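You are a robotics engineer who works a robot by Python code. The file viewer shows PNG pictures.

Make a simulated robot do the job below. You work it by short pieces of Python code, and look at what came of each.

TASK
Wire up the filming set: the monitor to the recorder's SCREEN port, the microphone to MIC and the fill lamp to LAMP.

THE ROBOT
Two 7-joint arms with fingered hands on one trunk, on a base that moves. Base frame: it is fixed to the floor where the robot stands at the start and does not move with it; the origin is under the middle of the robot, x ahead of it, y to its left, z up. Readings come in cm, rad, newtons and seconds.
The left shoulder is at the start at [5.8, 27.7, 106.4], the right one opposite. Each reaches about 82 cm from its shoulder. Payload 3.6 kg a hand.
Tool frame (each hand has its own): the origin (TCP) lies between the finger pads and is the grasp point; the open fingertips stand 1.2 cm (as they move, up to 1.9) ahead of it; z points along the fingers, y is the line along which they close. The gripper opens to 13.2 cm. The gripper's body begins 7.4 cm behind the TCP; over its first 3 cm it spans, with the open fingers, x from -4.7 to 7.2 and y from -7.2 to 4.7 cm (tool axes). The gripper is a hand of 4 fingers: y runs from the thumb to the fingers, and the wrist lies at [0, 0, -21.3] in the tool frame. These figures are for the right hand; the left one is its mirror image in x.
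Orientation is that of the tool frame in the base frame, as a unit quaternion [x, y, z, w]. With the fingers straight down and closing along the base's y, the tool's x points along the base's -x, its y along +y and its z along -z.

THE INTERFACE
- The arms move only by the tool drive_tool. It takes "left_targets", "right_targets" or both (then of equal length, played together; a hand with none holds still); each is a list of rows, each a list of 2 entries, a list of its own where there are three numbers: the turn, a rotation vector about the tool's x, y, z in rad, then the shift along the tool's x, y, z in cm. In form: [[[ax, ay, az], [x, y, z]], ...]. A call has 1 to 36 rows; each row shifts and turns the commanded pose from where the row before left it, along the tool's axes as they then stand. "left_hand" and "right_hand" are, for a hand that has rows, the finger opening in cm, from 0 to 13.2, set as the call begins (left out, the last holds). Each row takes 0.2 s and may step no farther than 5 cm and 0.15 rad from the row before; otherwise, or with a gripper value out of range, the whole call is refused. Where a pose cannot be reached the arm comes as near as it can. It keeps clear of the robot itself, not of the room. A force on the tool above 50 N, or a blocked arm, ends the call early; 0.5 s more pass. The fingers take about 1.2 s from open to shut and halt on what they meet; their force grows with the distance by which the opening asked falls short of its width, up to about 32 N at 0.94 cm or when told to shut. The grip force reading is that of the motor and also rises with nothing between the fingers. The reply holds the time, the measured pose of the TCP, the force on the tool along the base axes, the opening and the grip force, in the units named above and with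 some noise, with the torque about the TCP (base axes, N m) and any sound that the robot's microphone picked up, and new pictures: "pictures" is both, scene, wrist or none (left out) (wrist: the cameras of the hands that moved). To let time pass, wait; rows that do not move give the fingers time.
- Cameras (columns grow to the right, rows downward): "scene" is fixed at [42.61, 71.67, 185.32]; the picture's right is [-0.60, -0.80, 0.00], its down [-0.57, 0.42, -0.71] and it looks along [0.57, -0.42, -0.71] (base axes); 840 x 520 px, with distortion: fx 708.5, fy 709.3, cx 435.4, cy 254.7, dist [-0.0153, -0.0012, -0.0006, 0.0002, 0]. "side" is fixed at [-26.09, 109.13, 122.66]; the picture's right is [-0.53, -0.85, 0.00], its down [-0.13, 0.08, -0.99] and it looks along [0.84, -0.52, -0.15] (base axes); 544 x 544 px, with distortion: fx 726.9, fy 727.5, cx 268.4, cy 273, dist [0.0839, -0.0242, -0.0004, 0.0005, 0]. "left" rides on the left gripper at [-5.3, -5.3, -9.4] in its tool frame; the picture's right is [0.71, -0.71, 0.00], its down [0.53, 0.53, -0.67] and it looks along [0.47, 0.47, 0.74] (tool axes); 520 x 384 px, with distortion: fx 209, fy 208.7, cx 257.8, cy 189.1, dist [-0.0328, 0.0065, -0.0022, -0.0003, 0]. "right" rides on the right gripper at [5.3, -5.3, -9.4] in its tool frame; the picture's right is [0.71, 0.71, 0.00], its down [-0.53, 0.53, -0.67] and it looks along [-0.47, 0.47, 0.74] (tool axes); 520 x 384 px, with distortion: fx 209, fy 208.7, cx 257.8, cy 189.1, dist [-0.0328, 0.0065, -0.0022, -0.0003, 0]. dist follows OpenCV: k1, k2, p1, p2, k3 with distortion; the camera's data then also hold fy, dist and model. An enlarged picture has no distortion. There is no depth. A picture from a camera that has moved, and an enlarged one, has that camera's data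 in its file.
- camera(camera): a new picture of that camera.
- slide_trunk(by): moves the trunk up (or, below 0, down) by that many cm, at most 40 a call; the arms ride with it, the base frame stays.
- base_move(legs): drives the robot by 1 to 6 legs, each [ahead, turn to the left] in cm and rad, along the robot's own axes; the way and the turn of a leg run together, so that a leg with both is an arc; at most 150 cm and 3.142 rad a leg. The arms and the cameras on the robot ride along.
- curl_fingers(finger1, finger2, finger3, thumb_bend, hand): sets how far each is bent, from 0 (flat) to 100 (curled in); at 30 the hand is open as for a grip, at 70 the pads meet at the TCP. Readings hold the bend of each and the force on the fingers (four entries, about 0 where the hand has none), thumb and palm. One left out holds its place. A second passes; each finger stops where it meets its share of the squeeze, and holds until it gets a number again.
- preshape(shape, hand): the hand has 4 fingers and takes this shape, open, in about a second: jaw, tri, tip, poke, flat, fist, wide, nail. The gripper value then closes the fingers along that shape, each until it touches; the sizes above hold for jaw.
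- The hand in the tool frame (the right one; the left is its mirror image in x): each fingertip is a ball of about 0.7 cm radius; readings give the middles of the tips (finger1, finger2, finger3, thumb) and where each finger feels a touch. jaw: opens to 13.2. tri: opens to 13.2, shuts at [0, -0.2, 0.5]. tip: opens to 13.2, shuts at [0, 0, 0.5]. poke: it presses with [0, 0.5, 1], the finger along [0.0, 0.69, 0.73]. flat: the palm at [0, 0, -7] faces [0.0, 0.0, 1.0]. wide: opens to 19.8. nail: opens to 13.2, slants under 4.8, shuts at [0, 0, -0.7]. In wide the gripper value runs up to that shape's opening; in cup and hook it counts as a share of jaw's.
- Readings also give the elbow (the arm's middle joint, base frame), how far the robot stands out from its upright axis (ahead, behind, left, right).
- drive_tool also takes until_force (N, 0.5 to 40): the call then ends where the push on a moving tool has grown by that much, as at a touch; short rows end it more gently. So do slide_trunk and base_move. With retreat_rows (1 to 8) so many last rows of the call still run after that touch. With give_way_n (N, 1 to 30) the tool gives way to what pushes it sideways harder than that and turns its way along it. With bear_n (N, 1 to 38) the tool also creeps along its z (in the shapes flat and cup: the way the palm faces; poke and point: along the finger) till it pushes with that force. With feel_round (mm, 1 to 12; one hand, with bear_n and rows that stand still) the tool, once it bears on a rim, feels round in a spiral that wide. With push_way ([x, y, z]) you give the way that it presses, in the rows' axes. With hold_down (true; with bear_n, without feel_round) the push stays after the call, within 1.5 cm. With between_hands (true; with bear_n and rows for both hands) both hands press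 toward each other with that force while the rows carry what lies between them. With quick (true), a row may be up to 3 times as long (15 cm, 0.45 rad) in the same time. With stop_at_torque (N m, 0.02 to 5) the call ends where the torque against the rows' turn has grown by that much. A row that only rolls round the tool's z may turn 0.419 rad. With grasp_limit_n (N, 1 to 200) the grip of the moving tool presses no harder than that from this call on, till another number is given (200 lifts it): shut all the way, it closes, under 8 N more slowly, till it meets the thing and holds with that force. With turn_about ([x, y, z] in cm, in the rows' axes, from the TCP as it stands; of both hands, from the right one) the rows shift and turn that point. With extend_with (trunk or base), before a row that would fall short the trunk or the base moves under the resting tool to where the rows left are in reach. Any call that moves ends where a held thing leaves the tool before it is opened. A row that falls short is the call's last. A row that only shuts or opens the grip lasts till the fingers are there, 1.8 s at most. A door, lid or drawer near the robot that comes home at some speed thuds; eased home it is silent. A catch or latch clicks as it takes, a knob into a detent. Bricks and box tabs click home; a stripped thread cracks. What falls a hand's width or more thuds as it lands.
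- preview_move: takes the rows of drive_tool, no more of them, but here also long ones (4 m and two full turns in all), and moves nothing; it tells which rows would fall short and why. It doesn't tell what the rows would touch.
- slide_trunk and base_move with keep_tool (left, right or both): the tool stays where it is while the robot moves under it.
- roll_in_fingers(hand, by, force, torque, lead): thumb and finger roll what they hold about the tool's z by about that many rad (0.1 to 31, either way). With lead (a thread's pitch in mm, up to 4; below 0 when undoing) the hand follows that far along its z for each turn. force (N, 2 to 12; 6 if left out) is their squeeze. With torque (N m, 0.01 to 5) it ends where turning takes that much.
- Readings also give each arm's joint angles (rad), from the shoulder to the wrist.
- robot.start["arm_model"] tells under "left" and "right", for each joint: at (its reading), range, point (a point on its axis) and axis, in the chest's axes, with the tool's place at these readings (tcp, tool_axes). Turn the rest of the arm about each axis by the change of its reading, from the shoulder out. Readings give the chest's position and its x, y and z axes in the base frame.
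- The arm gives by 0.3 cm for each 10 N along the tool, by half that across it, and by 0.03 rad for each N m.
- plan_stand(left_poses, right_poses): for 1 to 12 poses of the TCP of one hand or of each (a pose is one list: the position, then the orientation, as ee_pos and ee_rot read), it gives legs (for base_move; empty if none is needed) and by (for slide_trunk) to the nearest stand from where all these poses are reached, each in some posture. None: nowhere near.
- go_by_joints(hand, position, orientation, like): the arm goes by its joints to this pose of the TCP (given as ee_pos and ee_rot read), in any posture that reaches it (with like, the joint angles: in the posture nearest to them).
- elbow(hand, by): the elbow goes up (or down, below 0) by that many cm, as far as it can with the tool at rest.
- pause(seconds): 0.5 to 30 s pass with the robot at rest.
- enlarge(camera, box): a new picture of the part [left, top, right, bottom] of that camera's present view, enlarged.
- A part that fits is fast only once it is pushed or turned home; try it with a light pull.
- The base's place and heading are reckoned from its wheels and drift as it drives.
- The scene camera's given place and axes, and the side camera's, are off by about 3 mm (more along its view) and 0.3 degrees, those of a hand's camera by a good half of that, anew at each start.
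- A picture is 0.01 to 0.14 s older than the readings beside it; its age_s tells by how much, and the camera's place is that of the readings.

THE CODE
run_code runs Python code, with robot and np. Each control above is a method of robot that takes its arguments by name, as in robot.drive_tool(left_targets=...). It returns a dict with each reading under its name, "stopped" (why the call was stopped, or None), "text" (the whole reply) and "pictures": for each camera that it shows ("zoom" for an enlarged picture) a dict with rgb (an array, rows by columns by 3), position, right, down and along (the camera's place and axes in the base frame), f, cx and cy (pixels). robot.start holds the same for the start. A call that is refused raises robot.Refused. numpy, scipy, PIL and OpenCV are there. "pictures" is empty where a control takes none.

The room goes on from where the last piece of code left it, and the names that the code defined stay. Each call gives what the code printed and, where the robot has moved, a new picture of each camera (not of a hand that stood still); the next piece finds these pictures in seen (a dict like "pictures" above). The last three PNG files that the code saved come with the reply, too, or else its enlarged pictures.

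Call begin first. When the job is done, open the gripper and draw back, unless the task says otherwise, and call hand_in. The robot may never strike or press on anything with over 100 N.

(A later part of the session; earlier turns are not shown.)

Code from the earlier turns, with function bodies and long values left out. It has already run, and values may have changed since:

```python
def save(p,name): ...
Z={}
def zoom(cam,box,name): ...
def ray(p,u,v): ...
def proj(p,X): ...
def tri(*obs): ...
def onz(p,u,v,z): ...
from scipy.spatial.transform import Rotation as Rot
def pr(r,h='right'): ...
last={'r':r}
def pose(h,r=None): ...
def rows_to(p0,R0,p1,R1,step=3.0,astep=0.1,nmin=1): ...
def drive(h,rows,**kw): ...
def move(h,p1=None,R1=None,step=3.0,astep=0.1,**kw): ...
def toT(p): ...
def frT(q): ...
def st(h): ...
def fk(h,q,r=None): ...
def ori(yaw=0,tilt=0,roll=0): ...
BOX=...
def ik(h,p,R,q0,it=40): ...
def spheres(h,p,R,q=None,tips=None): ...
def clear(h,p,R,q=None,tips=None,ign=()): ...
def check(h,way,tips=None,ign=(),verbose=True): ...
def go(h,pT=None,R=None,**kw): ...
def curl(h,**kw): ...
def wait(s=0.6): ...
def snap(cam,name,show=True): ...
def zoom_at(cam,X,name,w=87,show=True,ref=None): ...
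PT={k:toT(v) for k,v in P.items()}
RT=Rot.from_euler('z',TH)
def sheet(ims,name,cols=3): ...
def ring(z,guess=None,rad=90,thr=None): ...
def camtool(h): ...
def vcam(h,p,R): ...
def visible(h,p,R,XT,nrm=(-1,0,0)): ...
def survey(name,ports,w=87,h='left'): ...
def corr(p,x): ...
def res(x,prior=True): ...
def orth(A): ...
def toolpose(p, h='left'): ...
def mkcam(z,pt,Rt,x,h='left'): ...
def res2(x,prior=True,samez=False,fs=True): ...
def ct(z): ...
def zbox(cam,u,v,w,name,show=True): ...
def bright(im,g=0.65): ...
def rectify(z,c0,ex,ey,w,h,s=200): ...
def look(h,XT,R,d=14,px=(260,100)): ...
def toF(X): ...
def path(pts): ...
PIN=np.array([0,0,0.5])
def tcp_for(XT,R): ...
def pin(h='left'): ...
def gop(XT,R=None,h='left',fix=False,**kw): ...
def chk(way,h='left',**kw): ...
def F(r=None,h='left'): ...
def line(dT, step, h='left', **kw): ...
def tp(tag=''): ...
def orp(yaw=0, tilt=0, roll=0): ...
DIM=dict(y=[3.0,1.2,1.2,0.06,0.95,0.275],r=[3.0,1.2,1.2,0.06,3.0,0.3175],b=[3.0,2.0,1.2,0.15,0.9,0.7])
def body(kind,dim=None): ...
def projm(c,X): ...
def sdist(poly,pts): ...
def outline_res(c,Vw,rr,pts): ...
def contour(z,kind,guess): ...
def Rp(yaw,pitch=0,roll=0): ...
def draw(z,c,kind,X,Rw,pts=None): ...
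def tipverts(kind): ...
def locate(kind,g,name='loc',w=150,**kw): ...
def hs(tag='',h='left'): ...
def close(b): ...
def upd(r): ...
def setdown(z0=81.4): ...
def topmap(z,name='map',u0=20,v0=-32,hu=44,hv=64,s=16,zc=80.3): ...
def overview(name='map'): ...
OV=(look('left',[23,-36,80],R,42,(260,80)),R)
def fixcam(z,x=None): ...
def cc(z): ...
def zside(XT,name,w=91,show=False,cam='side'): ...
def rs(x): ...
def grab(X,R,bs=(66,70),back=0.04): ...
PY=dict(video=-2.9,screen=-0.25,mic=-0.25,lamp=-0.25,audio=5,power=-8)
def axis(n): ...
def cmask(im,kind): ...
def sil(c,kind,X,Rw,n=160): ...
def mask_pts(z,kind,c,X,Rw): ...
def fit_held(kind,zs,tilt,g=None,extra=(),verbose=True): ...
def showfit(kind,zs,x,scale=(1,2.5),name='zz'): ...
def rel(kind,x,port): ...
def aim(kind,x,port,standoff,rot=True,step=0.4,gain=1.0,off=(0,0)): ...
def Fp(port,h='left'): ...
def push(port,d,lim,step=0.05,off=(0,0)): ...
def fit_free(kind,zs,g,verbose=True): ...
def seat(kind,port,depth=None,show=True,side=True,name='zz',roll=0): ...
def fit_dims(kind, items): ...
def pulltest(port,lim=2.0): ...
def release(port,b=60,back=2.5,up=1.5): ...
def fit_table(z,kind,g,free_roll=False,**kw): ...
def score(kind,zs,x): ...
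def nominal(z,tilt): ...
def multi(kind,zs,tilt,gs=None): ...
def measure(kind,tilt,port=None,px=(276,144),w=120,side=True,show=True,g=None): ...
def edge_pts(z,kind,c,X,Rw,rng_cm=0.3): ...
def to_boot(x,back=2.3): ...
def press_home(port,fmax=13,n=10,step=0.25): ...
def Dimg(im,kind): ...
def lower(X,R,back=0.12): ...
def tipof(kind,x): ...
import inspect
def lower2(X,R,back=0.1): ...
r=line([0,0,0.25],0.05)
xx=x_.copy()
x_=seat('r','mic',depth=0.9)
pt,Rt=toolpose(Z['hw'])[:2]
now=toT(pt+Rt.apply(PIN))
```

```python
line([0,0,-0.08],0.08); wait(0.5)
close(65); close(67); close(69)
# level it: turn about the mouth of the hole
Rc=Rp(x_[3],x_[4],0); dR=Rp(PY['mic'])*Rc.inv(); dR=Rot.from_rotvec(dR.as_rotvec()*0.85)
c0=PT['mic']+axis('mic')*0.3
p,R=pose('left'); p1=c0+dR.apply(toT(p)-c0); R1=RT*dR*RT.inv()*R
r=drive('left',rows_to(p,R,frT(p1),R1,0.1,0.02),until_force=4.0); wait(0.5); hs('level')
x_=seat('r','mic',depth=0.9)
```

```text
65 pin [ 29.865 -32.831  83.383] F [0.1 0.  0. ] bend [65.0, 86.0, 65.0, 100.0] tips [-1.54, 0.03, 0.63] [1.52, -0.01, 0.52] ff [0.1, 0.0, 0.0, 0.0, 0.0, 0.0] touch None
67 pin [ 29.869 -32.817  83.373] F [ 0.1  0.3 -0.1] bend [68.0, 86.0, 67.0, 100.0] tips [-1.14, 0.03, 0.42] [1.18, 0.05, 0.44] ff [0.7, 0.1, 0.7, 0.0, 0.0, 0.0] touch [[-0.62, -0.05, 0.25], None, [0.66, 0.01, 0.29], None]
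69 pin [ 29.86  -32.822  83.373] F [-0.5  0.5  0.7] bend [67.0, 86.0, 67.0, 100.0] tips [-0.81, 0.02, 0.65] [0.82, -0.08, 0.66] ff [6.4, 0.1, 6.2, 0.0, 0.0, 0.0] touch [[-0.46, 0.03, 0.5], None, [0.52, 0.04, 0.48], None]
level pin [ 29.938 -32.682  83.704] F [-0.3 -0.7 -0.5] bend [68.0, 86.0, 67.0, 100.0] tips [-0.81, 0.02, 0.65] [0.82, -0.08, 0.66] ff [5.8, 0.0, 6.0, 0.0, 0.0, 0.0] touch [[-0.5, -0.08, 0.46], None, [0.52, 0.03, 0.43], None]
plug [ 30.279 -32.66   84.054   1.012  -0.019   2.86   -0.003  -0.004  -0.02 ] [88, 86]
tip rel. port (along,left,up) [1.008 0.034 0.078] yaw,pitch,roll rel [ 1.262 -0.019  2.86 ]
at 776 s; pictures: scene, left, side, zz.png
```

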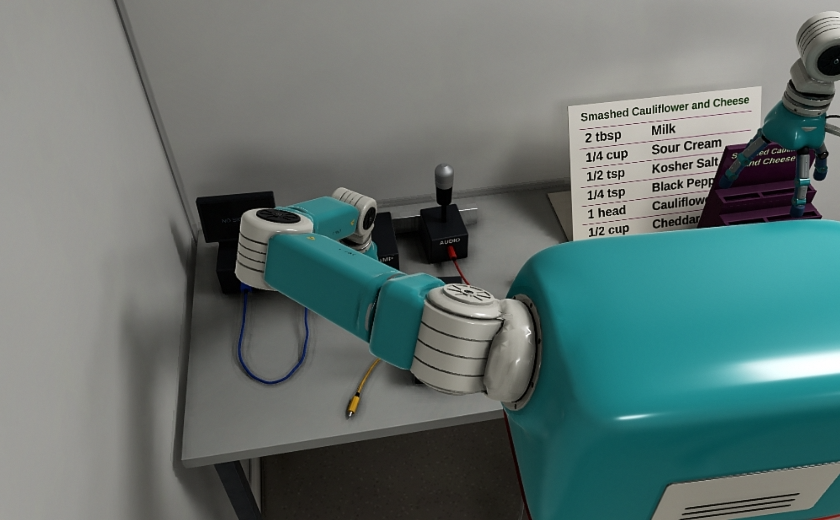

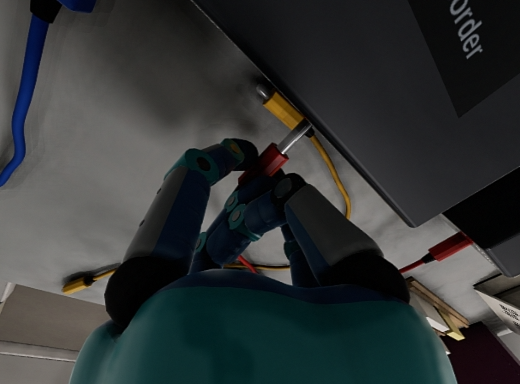

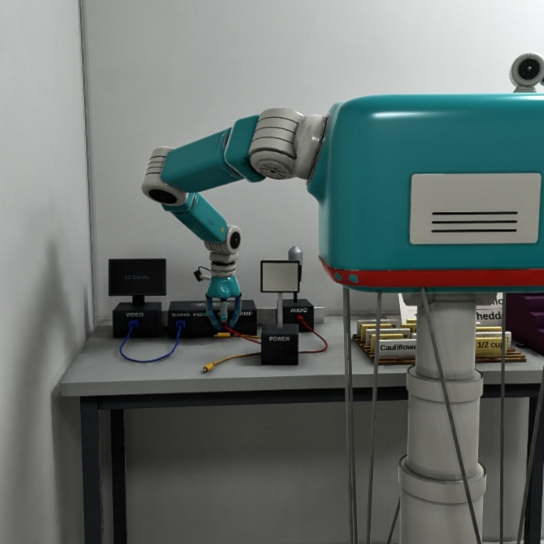

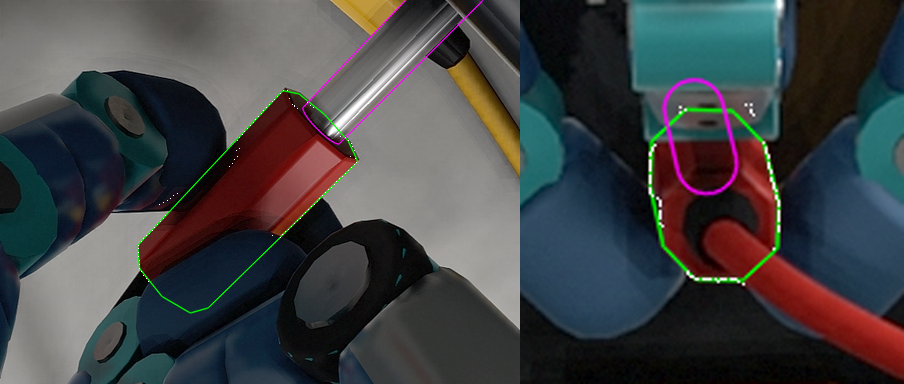

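```python
for k in range(5):
    f=Fp('mic')
    r=line(Rp(PY['mic']).apply([0.25,np.clip(f[1]*0.03,-0.04,0.04),np.clip(f[2]*0.04,-0.05,0.05)]),0.05,until_force=5.0); wait(0.5); hs(k)
    if Fp('mic')[0]<-5 or max(last['r']['left_finger forces'][1],last['r']['left_finger forces'][3],last['r']['left_finger forces'][4])>0.6: break
x_=seat('r','mic',depth=1.0+pin()[0]-29.94)
```

```text
0 pin [ 29.923 -32.633  83.634] F [-1.2 -0.4 -0.3] bend [68.0, 86.0, 67.0, 100.0] tips [-0.81, 0.02, 0.65] [0.82, -0.08, 0.66] ff [6.0, 0.0, 6.1, 0.0, 0.0, 0.0] touch [[-0.51, -0.07, 0.53], None, [0.54, 0.05, 0.47], None]
1 pin [ 30.184 -32.7    83.644] F [-2.7 -0.3 -2.1] bend [68.0, 86.0, 68.0, 100.0] tips [-0.87, 0.05, 0.58] [0.8, -0.02, 0.69] ff [4.8, 0.0, 4.9, 0.0, 0.1, 0.0] touch [[-0.48, -0.13, 0.36], None, [0.43, 0.1, 0.42], None]
2 pin [ 30.318 -32.506  83.454] F [-5.1 -0.1 -2.7] bend [69.0, 86.0, 69.0, 100.0] tips [-0.84, -0.03, 0.61] [0.83, -0.02, 0.63] ff [4.6, 0.1, 4.6, 0.0, 0.1, 0.0] touch [[-0.37, 0.01, 0.27], None, [0.5, 0.0, 0.31], None]
plug [ 30.49  -32.66   84.146   0.834  -1.947   2.651  -0.008   0.046  -0.025] [74, 58]
tip rel. port (along,left,up) [1.217 0.021 0.018] yaw,pitch,roll rel [ 1.084 -1.947  2.651]
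at 782 s; pictures: scene, left, side, zz.png
```

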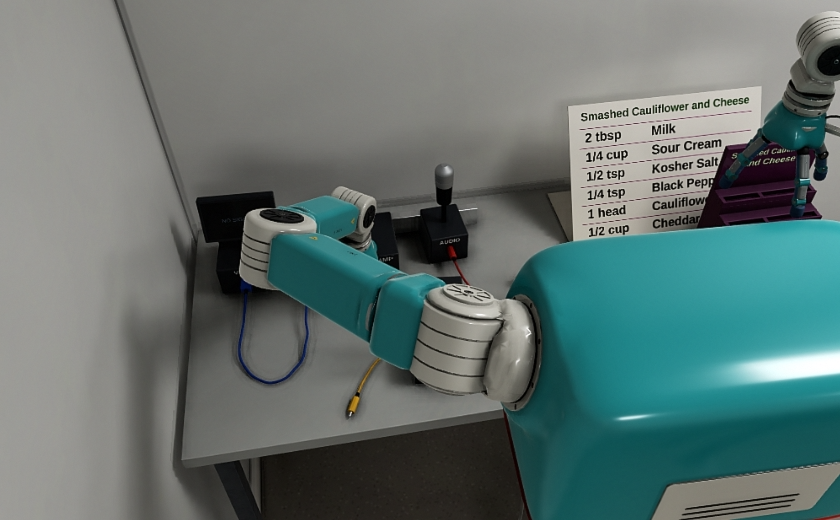

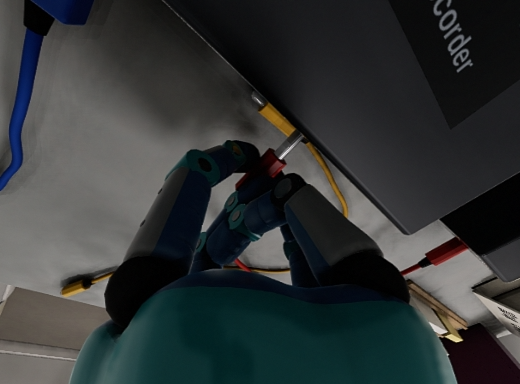

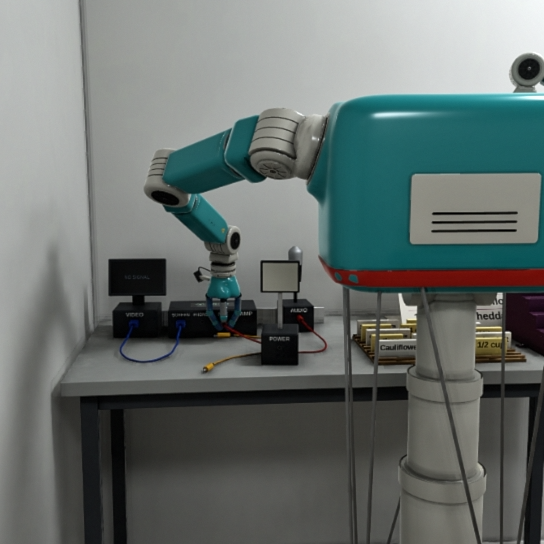

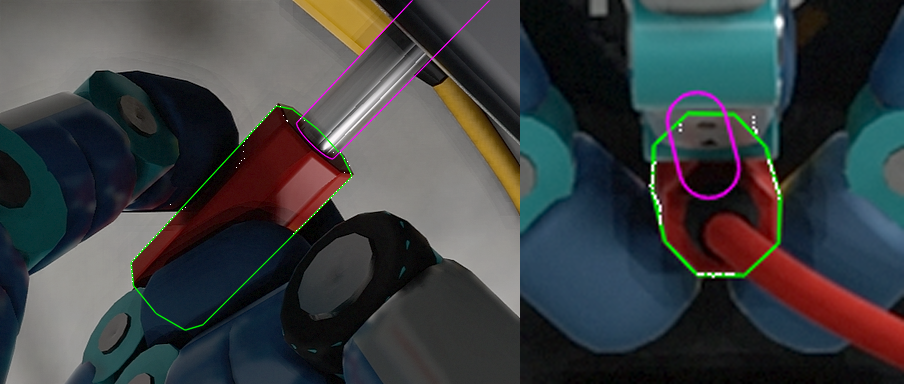

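```python
push('mic',-0.2,20,off=(0,-0.05)); close(65); close(60); wait(0.5)
gop([28.3,-32.75,83.85],orp(0,13),step=0.2,astep=0.02); wait(0.6); hs('back')
x_=seat('r','mic',depth=1.2)
to_boot(x_,2.25); hs('boot')
x_=seat('r','mic',depth=1.2)
pt,Rt=toolpose(Z['hw'])[:2]; now=toT(pt+Rt.apply(PIN)); print('pin rel plug',Rp(*x_[3:6]).inv().apply(now-x_[:3]-x_[6:9]))
```

```text
moved [-0.02  -0.001 -0.01 ] F [-2.5 -0.4 -2.7] ff 4.6 4.8 []
65 pin [ 30.307 -32.546  83.594] F [-0.9 -0.1 -0.9] bend [65.0, 86.0, 65.0, 100.0] tips [-1.53, 0.01, 0.59] [1.56, -0.04, 0.59] ff [0.0, 0.0, 0.0, 0.0, 0.0, 0.1] touch None
60 pin [ 30.27  -32.543  83.564] F [0.  0.1 0.2] bend [60.0, 86.0, 60.0, 100.0] tips [-2.36, 0.02, 0.47] [2.32, -0.03, 0.53] ff [0.0, 0.1, 0.0, 0.1, 0.1, 0.1] touch None
back pin [ 28.31  -32.854  84.003] F [-0.2  0.2 -0.3] bend [60.0, 86.0, 60.0, 100.0] tips [-2.36, 0.02, 0.47] [2.32, -0.03, 0.53] ff [0.1, 0.0, 0.1, 0.0, 0.0, 0.1] touch None
plug [ 30.43  -32.696  83.918   0.996   1.119   3.065   0.018   0.041   0.066] [160, 107]
tip rel. port (along,left,up) [ 1.158 -0.003  0.031] yaw,pitch,roll rel [1.246 1.119 3.065]
shift [-0.084  0.18  -0.032]
boot pin [ 28.413 -32.598  83.963] F [ 0.   0.4 -0.2] bend [60.0, 86.0, 60.0, 100.0] tips [-2.36, 0.02, 0.47] [2.32, -0.03, 0.53] ff [0.1, 0.1, 0.0, 0.0, 0.0, 0.0] touch None
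plug [ 30.515 -32.7    83.885   0.888   0.694   3.865   0.018   0.053   0.06 ] [160, 92]
tip rel. port (along,left,up) [ 1.244 -0.014 -0.036] yaw,pitch,roll rel [1.138 0.694 3.865]
pin rel plug [-2.176  0.025  0.016]
at 790 s; pictures: scene, left, side, zz.png
```

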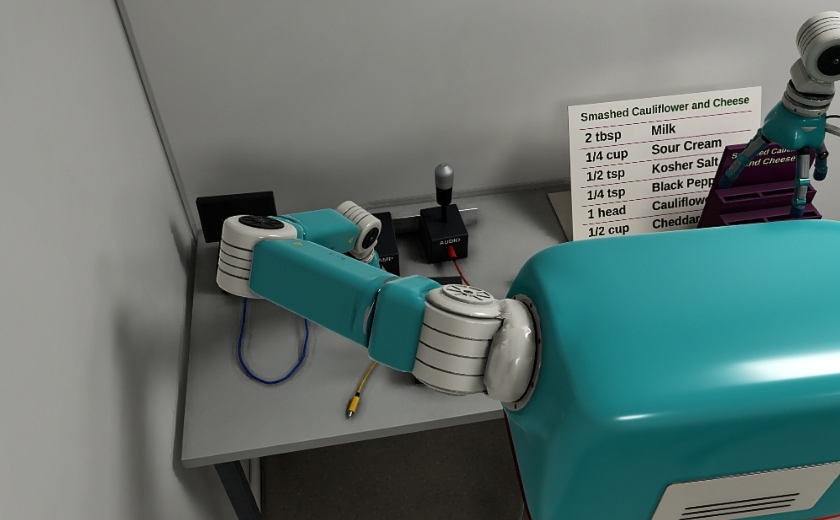

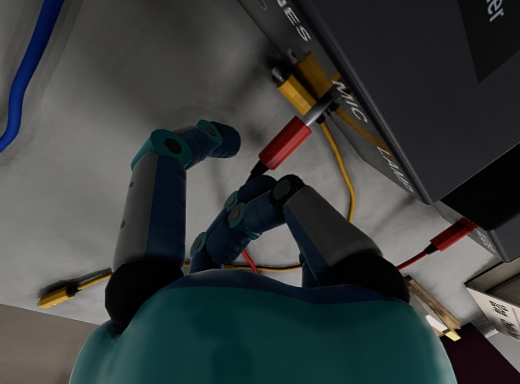

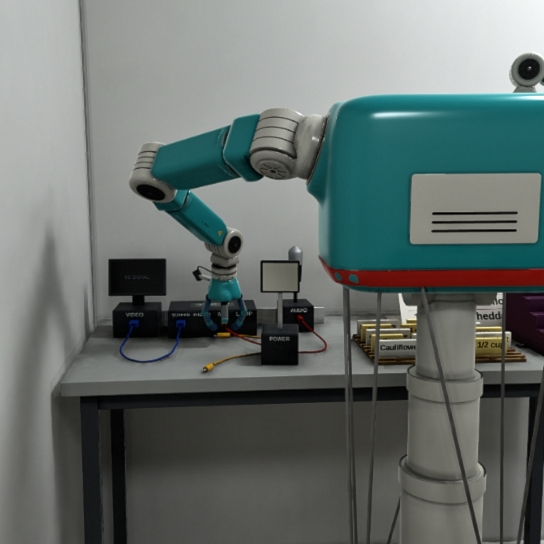

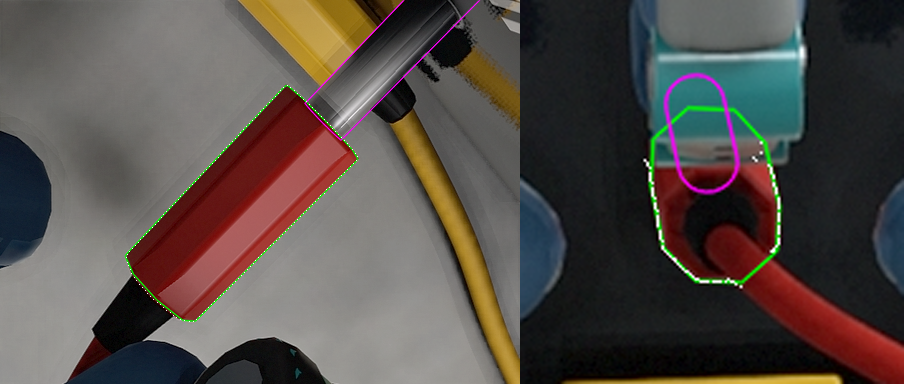

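```python
close(67); close(72)
sn=press_home('mic',13,12); print('snapped',sn)
x_=seat('r','mic',depth=min(3.03,1.2+pin()[0]-28.5))
```

```text
67 pin [ 28.419 -32.607  83.963] F [-0.2  0.1  0.3] bend [67.0, 86.0, 66.0, 100.0] tips [-1.2, 0.02, 0.58] [1.16, -0.06, 0.6] ff [0.0, 0.1, 0.1, 0.0, 0.0, 0.0] touch None
72 pin [ 28.382 -32.603  83.973] F [-0.6  0.   0.3] bend [69.0, 86.0, 69.0, 100.0] tips [-0.63, 0.01, 0.62] [0.82, 0.03, 0.59] ff [8.2, 0.0, 8.4, 0.0, 0.0, 0.1] touch [[-0.32, -0.15, 0.59], None, [0.45, -0.03, 0.62], None]
0 pin [ 28.417 -32.606  83.923] F [-3.5  0.2  0.1] ff 8.9 9.1 tips [-0.63, 0.01, 0.62] [0.82, 0.03, 0.59]
1 pin [ 28.451 -32.565  83.883] F [-7.1 -0.1  0.9] ff 9.7 10.0 tips [-0.63, 0.01, 0.62] [0.82, 0.03, 0.59]
2 pin [ 28.795 -32.51   83.853] F [-4.9  0.   0.4] ff 9.6 10.0 tips [-0.63, 0.01, 0.62] [0.82, 0.03, 0.59]
3 pin [ 28.874 -32.705  83.783] F [-7.7  0.1  0.7] ff 10.3 10.1 tips [-0.63, 0.01, 0.62] [0.82, 0.03, 0.59]
4 pin [ 29.08  -32.519  83.913] F [-9.2  1.7  1.4] ff 11.1 10.4 tips [-0.63, 0.01, 0.62] [0.82, 0.03, 0.59]
5 pin [ 29.39  -32.594  83.873] F [-9.1 -0.5  0.2] ff 10.6 10.6 tips [-0.86, -0.05, 0.47] [0.69, -0.03, 0.36]
6 pin [ 29.481 -32.467  83.782] F [-11.7  -0.3   0.3] ff 11.1 11.6 tips [-0.86, -0.05, 0.47] [0.69, -0.03, 0.36]
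7 pin [ 29.756 -32.584  84.003] F [-9.2 -0.6  0.5] ff 10.6 11.0 tips [-0.86, -0.05, 0.47] [0.69, -0.03, 0.36]
8 pin [ 30.15  -32.604  83.813] F [-9.  -0.7 -0.1] ff 10.5 11.1 tips [-0.86, -0.05, 0.47] [0.69, -0.03, 0.36]
['heard: snap']
9 pin [ 30.32  -32.584  83.913] F [-8.8 -0.4 -0.1] ff 10.7 10.9 tips [-0.86, -0.05, 0.47] [0.69, -0.03, 0.36]
10 pin [ 30.324 -32.592  83.872] F [-12.   -0.5   0.1] ff 11.4 11.8 tips [-0.86, -0.05, 0.47] [0.69, -0.03, 0.36]
11 pin [ 30.411 -32.523  83.982] F [-16.3  -0.2   3.6] ff 14.9 15.2 tips [-0.77, 0.02, 0.6] [0.74, -0.01, 0.63]
snapped True
plug [ 32.436 -32.634  83.649  -5.595  -9.084  -2.276   0.019   0.028   0.066] [135, 36]
tip rel. port (along,left,up) [ 3.09  -0.444 -1.037] yaw,pitch,roll rel [-5.345 -9.084 -2.276]
at 816 s; pictures: scene, left, side, zz.png
```

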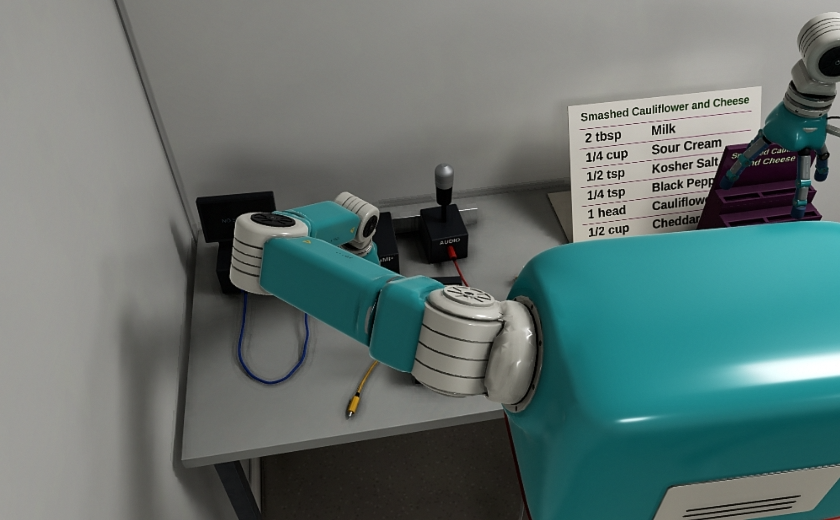

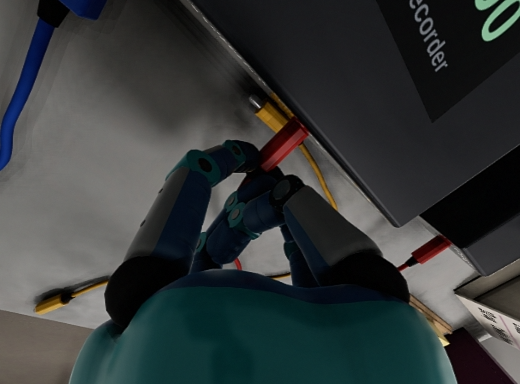

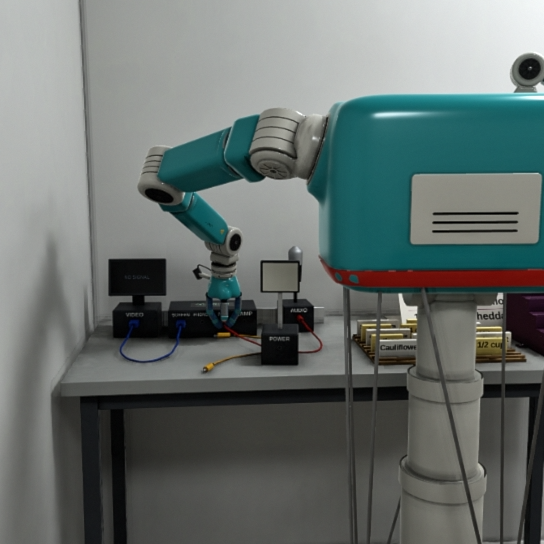

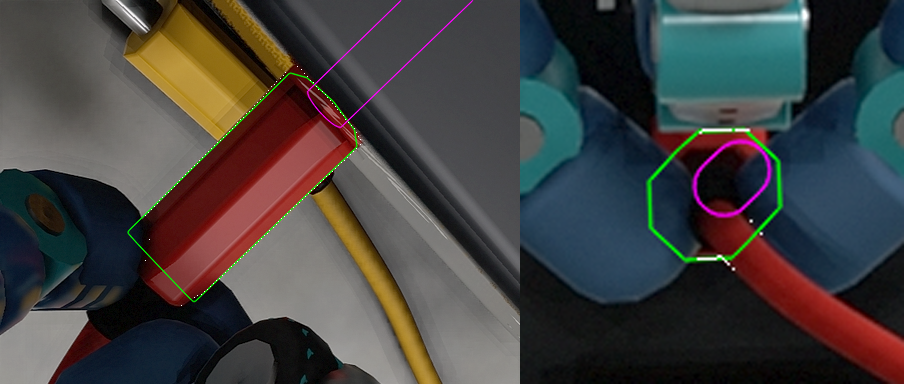

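```python
pulltest('mic'); push('mic',0.5,6); push('mic',-0.25,20); release('mic',back=1.5,up=1.0); hs('rel')
x_=seat('r','mic')
BOX['rplug2']=([29.5,-33.3,83.3],[33.8,-31.9,84.7])
```

```text
pull [ 3.  -0.3  2. ] steps 8
moved [0.165 0.088 0.009] F [-4.5 -0.7  1.9] ff 10.0 11.5 []
moved [-0.029 -0.006  0.03 ] F [-2.1  0.   0.7] ff 10.0 10.6 []
rel pin [ 29.07  -32.494  84.983] F [ 0.2  0.1 -0.2] bend [60.0, 86.0, 60.0, 100.0] tips [-2.31, -0.01, 0.52] [2.3, 0.01, 0.53] ff [0.0, 0.1, 0.0, 0.1, 0.0, 0.0] touch None
plug [ 32.342 -32.616  83.925  -0.384   1.342  -0.891  -0.016   0.004  -0.079] [154, 149]
tip rel. port (along,left,up) [ 3.071 -0.023  0.056] yaw,pitch,roll rel [-0.134  1.342 -0.891]
at 836 s; pictures: scene, left, side, zz.png
```

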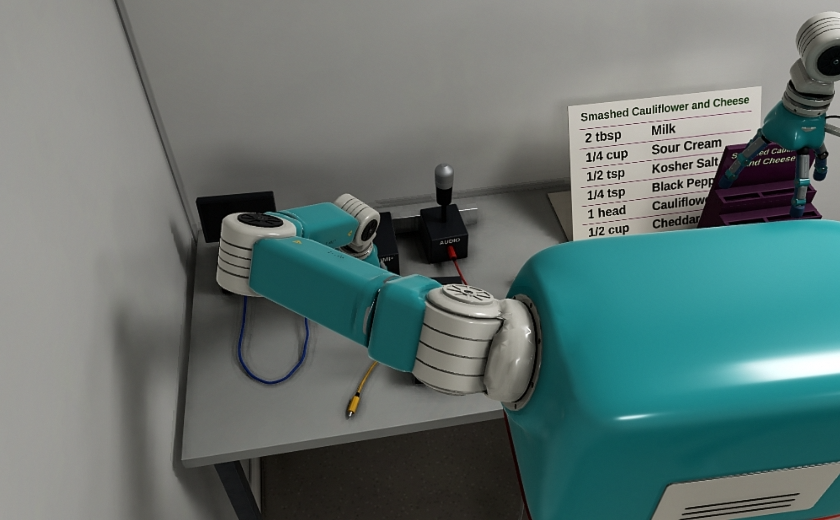

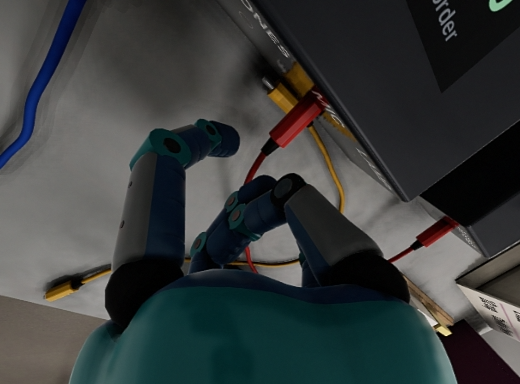

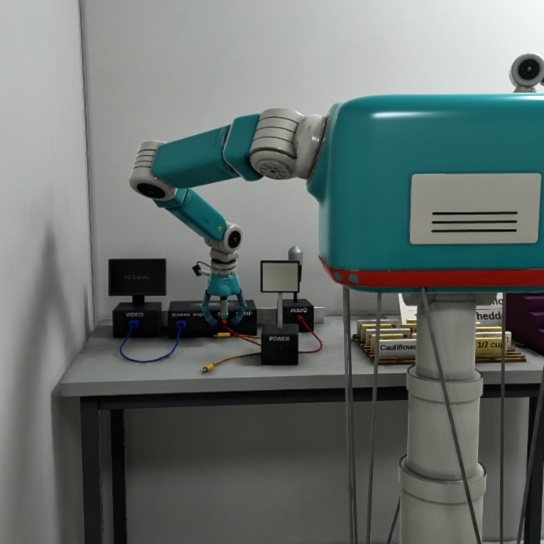

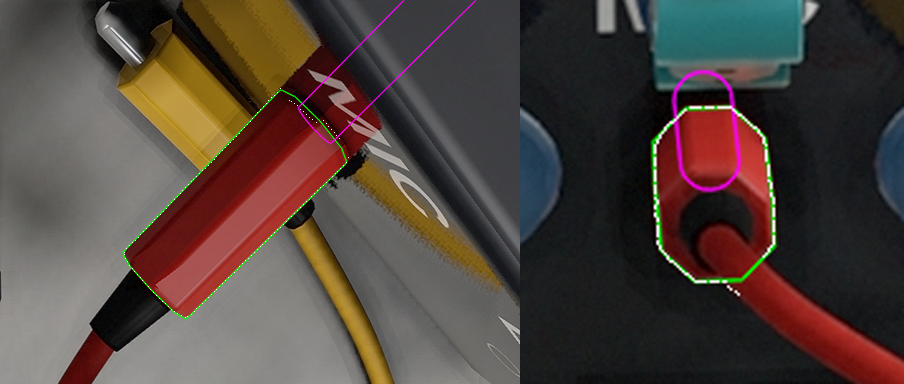

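```python
line([-0.5,0.5,4],0.5); 
way=[([26,-30,95],orp(0,5))]
print(chk(way)); gop(*way[0],step=2)
print(check('left',[(OV[0],OV[1])]))
im=overview()
z=zside([15,-42,83],'s1',w=200); save(z,'zz.png')
```

```text
[ 25.956 -30.     95.498] clear (5.9, 'tip2', 'rplug2') ikerr 0.0 elbow [  0.781 -16.699 127.528] q [ 1.224  1.307 -1.505  1.636 -1.575  1.11   0.651]
5.9
[ 13.851 -35.558 110.215] clear (4.5, 'kn2', 'lamph') ikerr 0.0 elbow [-10.501 -12.325 135.419] q [ 1.43   1.758 -1.374  2.47  -1.741  1.189  0.379]
4.5
at 842 s; pictures: scene, left, side, map.png, zz.png
```

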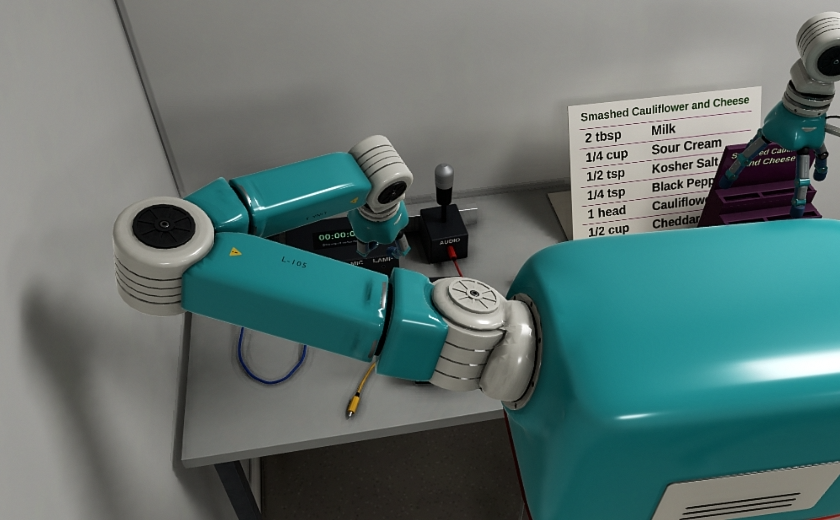

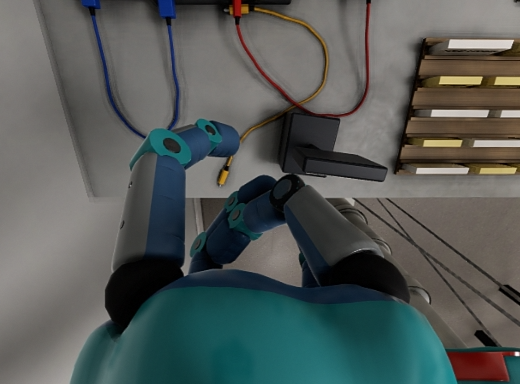

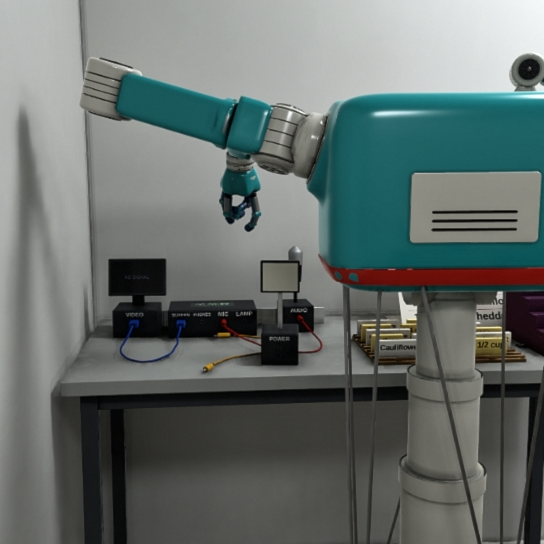

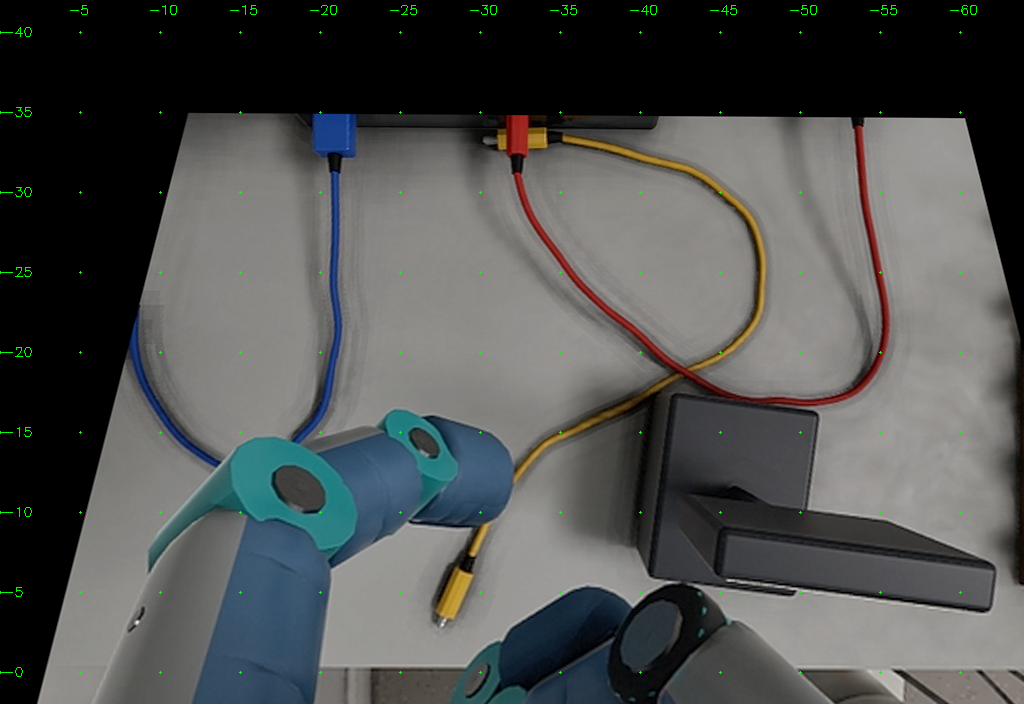

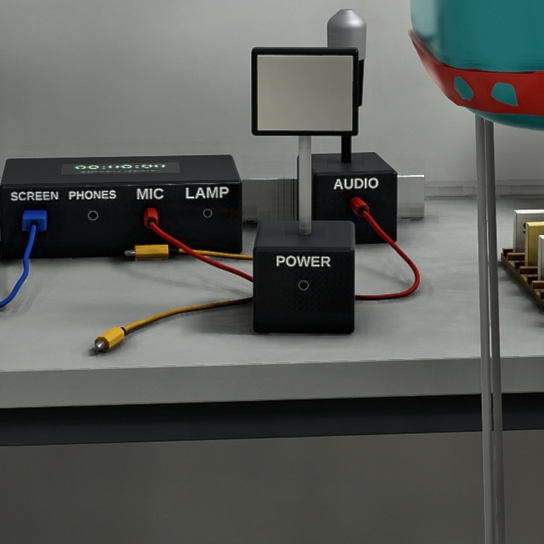

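```python
r=wait(0.5); print(r['text'][:3000]); st('right')
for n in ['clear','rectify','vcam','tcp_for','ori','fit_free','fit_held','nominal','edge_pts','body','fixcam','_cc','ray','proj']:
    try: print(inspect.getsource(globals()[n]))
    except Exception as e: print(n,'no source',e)
print(DIM)
```

```text
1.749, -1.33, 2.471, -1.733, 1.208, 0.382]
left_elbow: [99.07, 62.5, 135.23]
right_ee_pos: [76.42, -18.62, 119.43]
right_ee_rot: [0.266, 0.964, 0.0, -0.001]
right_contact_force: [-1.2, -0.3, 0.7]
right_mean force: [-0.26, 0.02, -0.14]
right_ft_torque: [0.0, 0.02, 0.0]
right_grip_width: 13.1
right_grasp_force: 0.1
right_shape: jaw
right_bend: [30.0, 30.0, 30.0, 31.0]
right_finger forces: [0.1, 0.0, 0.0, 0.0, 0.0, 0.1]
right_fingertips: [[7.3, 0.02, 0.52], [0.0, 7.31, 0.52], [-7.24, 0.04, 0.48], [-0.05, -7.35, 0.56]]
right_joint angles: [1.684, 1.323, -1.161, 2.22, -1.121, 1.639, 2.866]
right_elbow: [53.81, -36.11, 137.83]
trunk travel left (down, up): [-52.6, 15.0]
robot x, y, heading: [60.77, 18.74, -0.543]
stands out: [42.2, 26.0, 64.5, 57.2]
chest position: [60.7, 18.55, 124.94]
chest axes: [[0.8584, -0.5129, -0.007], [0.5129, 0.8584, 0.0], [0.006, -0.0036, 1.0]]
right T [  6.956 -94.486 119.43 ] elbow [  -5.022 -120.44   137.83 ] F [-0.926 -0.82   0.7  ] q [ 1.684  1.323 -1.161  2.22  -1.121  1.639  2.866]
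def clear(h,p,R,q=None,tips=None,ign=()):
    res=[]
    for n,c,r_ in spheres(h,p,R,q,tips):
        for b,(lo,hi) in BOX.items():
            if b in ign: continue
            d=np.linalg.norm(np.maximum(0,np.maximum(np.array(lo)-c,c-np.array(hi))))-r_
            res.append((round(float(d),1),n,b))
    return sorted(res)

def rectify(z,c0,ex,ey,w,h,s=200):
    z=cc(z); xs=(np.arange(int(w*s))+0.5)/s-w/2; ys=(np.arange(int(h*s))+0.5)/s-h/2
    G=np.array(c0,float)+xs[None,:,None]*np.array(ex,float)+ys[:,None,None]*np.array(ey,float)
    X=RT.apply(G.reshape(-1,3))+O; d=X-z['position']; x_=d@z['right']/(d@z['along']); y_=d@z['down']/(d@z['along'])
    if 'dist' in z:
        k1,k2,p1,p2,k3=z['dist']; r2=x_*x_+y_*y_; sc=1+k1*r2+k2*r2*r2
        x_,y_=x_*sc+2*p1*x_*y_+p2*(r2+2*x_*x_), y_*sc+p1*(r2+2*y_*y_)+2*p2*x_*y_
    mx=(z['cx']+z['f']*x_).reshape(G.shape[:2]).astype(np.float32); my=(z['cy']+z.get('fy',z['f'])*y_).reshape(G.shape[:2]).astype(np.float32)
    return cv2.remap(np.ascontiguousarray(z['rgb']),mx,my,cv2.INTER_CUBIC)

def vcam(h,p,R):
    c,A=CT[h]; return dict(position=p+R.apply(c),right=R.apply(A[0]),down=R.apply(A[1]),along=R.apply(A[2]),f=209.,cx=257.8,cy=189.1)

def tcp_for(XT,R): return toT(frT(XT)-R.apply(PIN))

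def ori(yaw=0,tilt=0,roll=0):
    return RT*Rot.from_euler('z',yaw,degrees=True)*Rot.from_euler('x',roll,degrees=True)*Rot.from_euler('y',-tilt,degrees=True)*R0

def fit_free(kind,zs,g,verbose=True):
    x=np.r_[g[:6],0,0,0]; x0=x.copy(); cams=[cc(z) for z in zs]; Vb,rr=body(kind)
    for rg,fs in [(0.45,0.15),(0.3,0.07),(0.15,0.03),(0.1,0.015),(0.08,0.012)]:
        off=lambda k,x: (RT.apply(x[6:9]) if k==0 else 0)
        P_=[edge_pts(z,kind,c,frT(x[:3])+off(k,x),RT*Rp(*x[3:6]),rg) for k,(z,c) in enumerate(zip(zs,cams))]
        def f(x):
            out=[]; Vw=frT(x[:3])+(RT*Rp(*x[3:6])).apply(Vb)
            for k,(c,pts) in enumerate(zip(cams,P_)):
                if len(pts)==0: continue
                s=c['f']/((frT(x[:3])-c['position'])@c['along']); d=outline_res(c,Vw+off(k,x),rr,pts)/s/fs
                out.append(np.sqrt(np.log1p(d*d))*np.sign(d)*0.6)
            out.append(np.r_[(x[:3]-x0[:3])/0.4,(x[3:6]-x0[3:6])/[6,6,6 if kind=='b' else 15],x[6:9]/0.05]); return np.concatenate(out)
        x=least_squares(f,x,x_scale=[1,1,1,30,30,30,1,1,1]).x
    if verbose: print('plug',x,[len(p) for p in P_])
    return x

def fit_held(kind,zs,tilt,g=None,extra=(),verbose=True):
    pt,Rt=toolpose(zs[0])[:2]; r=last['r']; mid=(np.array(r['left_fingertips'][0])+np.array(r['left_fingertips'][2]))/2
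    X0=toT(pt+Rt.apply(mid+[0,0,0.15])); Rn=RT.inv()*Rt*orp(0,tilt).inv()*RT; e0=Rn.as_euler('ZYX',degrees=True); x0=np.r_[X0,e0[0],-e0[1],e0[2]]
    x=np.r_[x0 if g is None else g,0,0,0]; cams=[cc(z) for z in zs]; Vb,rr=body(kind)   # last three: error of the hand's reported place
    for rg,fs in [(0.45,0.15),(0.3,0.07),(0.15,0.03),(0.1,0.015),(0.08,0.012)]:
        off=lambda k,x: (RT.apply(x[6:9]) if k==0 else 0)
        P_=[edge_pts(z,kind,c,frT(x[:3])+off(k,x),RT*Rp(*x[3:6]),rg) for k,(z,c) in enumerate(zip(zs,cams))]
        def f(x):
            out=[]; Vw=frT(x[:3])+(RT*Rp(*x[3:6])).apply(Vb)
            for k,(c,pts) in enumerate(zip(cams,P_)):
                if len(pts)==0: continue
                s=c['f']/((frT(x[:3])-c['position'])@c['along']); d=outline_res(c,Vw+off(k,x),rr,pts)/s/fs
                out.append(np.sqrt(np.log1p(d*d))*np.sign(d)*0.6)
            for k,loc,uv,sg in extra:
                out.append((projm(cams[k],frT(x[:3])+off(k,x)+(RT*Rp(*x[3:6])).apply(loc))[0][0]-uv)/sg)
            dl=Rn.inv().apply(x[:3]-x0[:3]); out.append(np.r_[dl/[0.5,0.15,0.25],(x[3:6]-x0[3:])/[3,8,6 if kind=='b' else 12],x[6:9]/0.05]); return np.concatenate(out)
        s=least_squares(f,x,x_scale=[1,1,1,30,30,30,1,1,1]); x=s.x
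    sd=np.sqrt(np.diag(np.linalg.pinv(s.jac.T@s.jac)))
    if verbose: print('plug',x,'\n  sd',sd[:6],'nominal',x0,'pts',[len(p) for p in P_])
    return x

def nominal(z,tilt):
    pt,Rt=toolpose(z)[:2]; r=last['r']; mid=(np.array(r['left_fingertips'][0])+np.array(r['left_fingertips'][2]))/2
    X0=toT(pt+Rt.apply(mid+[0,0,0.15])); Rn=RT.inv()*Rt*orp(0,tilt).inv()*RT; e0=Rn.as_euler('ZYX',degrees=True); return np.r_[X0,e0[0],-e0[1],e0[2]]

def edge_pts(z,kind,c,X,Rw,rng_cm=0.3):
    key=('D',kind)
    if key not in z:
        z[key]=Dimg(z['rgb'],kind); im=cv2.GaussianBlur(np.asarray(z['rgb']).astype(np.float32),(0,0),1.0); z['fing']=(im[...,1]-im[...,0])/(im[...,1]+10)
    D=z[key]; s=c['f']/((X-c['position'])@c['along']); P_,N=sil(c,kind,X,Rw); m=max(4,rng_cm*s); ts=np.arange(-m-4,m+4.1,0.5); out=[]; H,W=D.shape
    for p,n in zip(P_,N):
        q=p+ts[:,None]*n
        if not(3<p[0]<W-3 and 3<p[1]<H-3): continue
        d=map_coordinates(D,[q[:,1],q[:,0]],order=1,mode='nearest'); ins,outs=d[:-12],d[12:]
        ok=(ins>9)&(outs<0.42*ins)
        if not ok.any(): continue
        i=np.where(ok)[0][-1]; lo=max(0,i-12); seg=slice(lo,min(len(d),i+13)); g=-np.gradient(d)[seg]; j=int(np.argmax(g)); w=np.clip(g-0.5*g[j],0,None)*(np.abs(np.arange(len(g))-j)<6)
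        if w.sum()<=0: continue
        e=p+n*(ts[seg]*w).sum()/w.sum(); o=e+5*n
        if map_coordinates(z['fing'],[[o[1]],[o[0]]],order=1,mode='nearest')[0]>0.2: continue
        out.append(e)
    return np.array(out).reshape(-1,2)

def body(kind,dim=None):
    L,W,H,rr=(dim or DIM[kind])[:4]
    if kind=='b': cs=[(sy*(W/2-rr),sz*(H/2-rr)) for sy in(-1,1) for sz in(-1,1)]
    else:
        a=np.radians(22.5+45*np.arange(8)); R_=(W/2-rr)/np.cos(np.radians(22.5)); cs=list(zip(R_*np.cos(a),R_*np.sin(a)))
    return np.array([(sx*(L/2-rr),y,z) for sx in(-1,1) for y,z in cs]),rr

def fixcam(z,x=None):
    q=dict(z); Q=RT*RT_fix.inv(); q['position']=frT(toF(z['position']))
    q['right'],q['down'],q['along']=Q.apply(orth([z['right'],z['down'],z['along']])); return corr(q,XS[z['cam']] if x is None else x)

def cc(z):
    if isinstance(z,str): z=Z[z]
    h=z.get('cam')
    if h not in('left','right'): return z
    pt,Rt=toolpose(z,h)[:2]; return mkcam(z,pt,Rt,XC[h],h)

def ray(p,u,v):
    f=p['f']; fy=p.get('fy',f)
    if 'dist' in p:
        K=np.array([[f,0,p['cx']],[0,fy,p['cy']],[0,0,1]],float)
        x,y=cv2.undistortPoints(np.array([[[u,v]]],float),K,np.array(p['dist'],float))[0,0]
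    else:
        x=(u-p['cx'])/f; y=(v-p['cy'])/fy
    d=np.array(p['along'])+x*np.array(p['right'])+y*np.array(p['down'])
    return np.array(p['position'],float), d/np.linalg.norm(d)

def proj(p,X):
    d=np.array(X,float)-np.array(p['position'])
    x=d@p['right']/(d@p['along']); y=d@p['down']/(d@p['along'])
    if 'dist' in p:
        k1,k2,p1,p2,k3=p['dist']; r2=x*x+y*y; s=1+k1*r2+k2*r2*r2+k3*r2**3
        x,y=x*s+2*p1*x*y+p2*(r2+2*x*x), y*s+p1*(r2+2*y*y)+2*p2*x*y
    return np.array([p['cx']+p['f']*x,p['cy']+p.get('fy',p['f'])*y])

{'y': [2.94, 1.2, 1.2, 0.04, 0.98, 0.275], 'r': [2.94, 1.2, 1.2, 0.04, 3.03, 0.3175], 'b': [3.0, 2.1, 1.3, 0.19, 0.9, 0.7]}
at 842 s; pictures: scene, side
```

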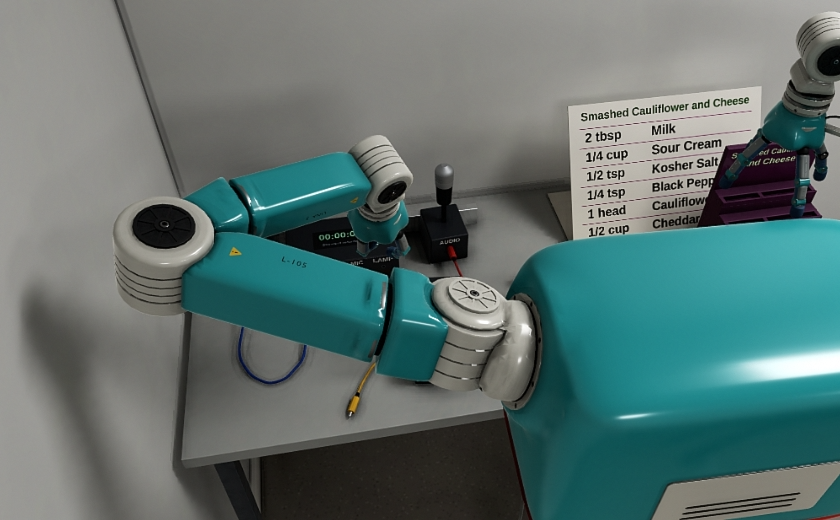

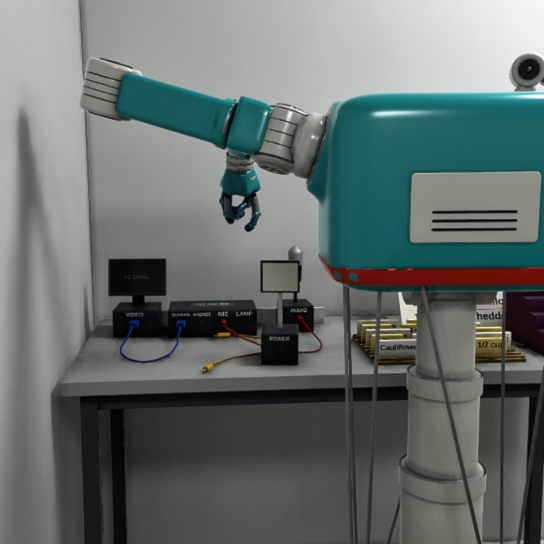

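```python
def prev(way,h='left',tcp=False):
    p,R=pose(h); rows=[]
    for X,R1 in way:
        p1=frT(X if tcp else tcp_for(X,R1)); rows+=rows_to(p,R,p1,R1,step=30,astep=1.2); p,R=p1,R1
    r=robot.preview_move(**{h+'_targets':rows}); print(len(rows),'rows:',r['text'][:900]); return r
w1=[([4,-30,100],orp(-8,5)),([-2,-40,90],orp(-8,15)),([1,-43,84],orp(-8,15)),([5,-43.5,84],orp(-8,15))]
chk(w1); prev(w1)
w2=[([5,-28,98],orp(-8,5)),([5,-28,92],orp(-100,10)),([4.8,-28.3,88],orp(-200,15)),([4.8,-28.3,81],orp(-200,15)),([3,-33,83],orp(-140,15)),([2,-38,84],orp(-70,15)),([2,-43,84],orp(-8,15))]
chk(w2); prev(w2)
```

```text
[  3.957 -29.994 100.498] clear (4.0, 'elbow', 'wall') ikerr 0.43 elbow [-15.703 -11.23  135.037] q [ 1.151  1.921 -1.524  2.511 -1.74   1.039  0.812]
[ -2.128 -39.982  90.483] clear (3.8, 'elbow', 'wall') ikerr 11.53 elbow [ -5.874 -12.601 124.321] q [ 0.906  1.455 -1.827  2.513 -2.783  1.218  1.673]
[  0.872 -42.982  84.483] clear (3.3, 'tip0', 'table') ikerr 6.56 elbow [ -0.588 -16.802 118.317] q [ 0.902  1.165 -1.848  2.472 -2.795  1.211  1.757]
[  4.872 -43.482  84.483] clear (0.6, 'cam', 'lamph') ikerr 0.0 elbow [  0.937 -17.689 119.513] q [ 0.981  1.148 -1.814  2.378 -2.665  1.136  1.697]
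4 rows: left hand would fall short: row 2, 3 (row 2: joint 4 at its end (1 is at the shoulder); short by 13.4 cm and 0.157 rad; another posture of the arm reaches the last pose; with extend_with the robot looks for a place from which the rows are in reach)
left fingertips at the last pose, as now bent (base frame): [[99.6, 29.6, 83.9], [98.2, 27.8, 86.5], [96.9, 25.8, 83.9], [95.4, 29.7, 87.4]]
[  4.957 -27.994  98.498] clear (3.9, 'elbow', 'wall') ikerr 0.0 elbow [-15.346 -11.139 134.587] q [ 1.109  1.904 -1.563  2.429 -1.768  0.976  0.746]
[  5.015 -27.914  92.492] clear (3.8, 'elbow', 'wall') ikerr 0.0 elbow [-12.26  -11.026 131.947] q [ 1.024  1.776 -1.657  2.208 -1.571  0.807 -1.113]
[  4.922 -28.344  88.483] clear (3.5, 'cam', 'lamph') ikerr 0.0 elbow [ -4.625 -13.202 127.263] q [ 1.074  1.481 -1.703  2.086 -1.697  1.135 -2.598]
[  4.922 -28.344  81.483] clear (0.3, 'tip0', 'table') ikerr 0.0 elbow [ -2.539 -14.525 122.836] q [ 0.964  1.333 -1.744  1.925 -1.787  1.02  -2.582]
[  3.099 -32.917  83.483] clear (0.5, 'tip0', 'table') ikerr 0.0 elbow [ -5.521 -12.784 124.005] q [ 0.879  1.441 -1.651  2.054 -1.677  0.838 -1.64 ]
[  1.956 -37.878  84.483] clear (-0.1, 'cam', 'lamph') ikerr 0.0 elbow [ -9.047 -11.446 122.458] q [ 0.62   1.482 -1.465  2.321 -2.294  0.728  0.05 ]
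[  1.872 -42.982  84.483] clear (0.1, 'cam', 'lamph') ikerr 0.0 elbow [ -9.409 -14.603 111.484] q [ 0.36   1.143 -1.19   2.448 -2.71   1.357  1.335]
10 rows: every row is in reach
left fingertips at the last pose, as now bent (base frame): [[97.2, 31.4, 83.9], [95.7, 29.6, 86.5], [94.5, 27.7, 83.9], [93.0, 31.5, 87.4]]
at 842 s; pictures: scene, side
```

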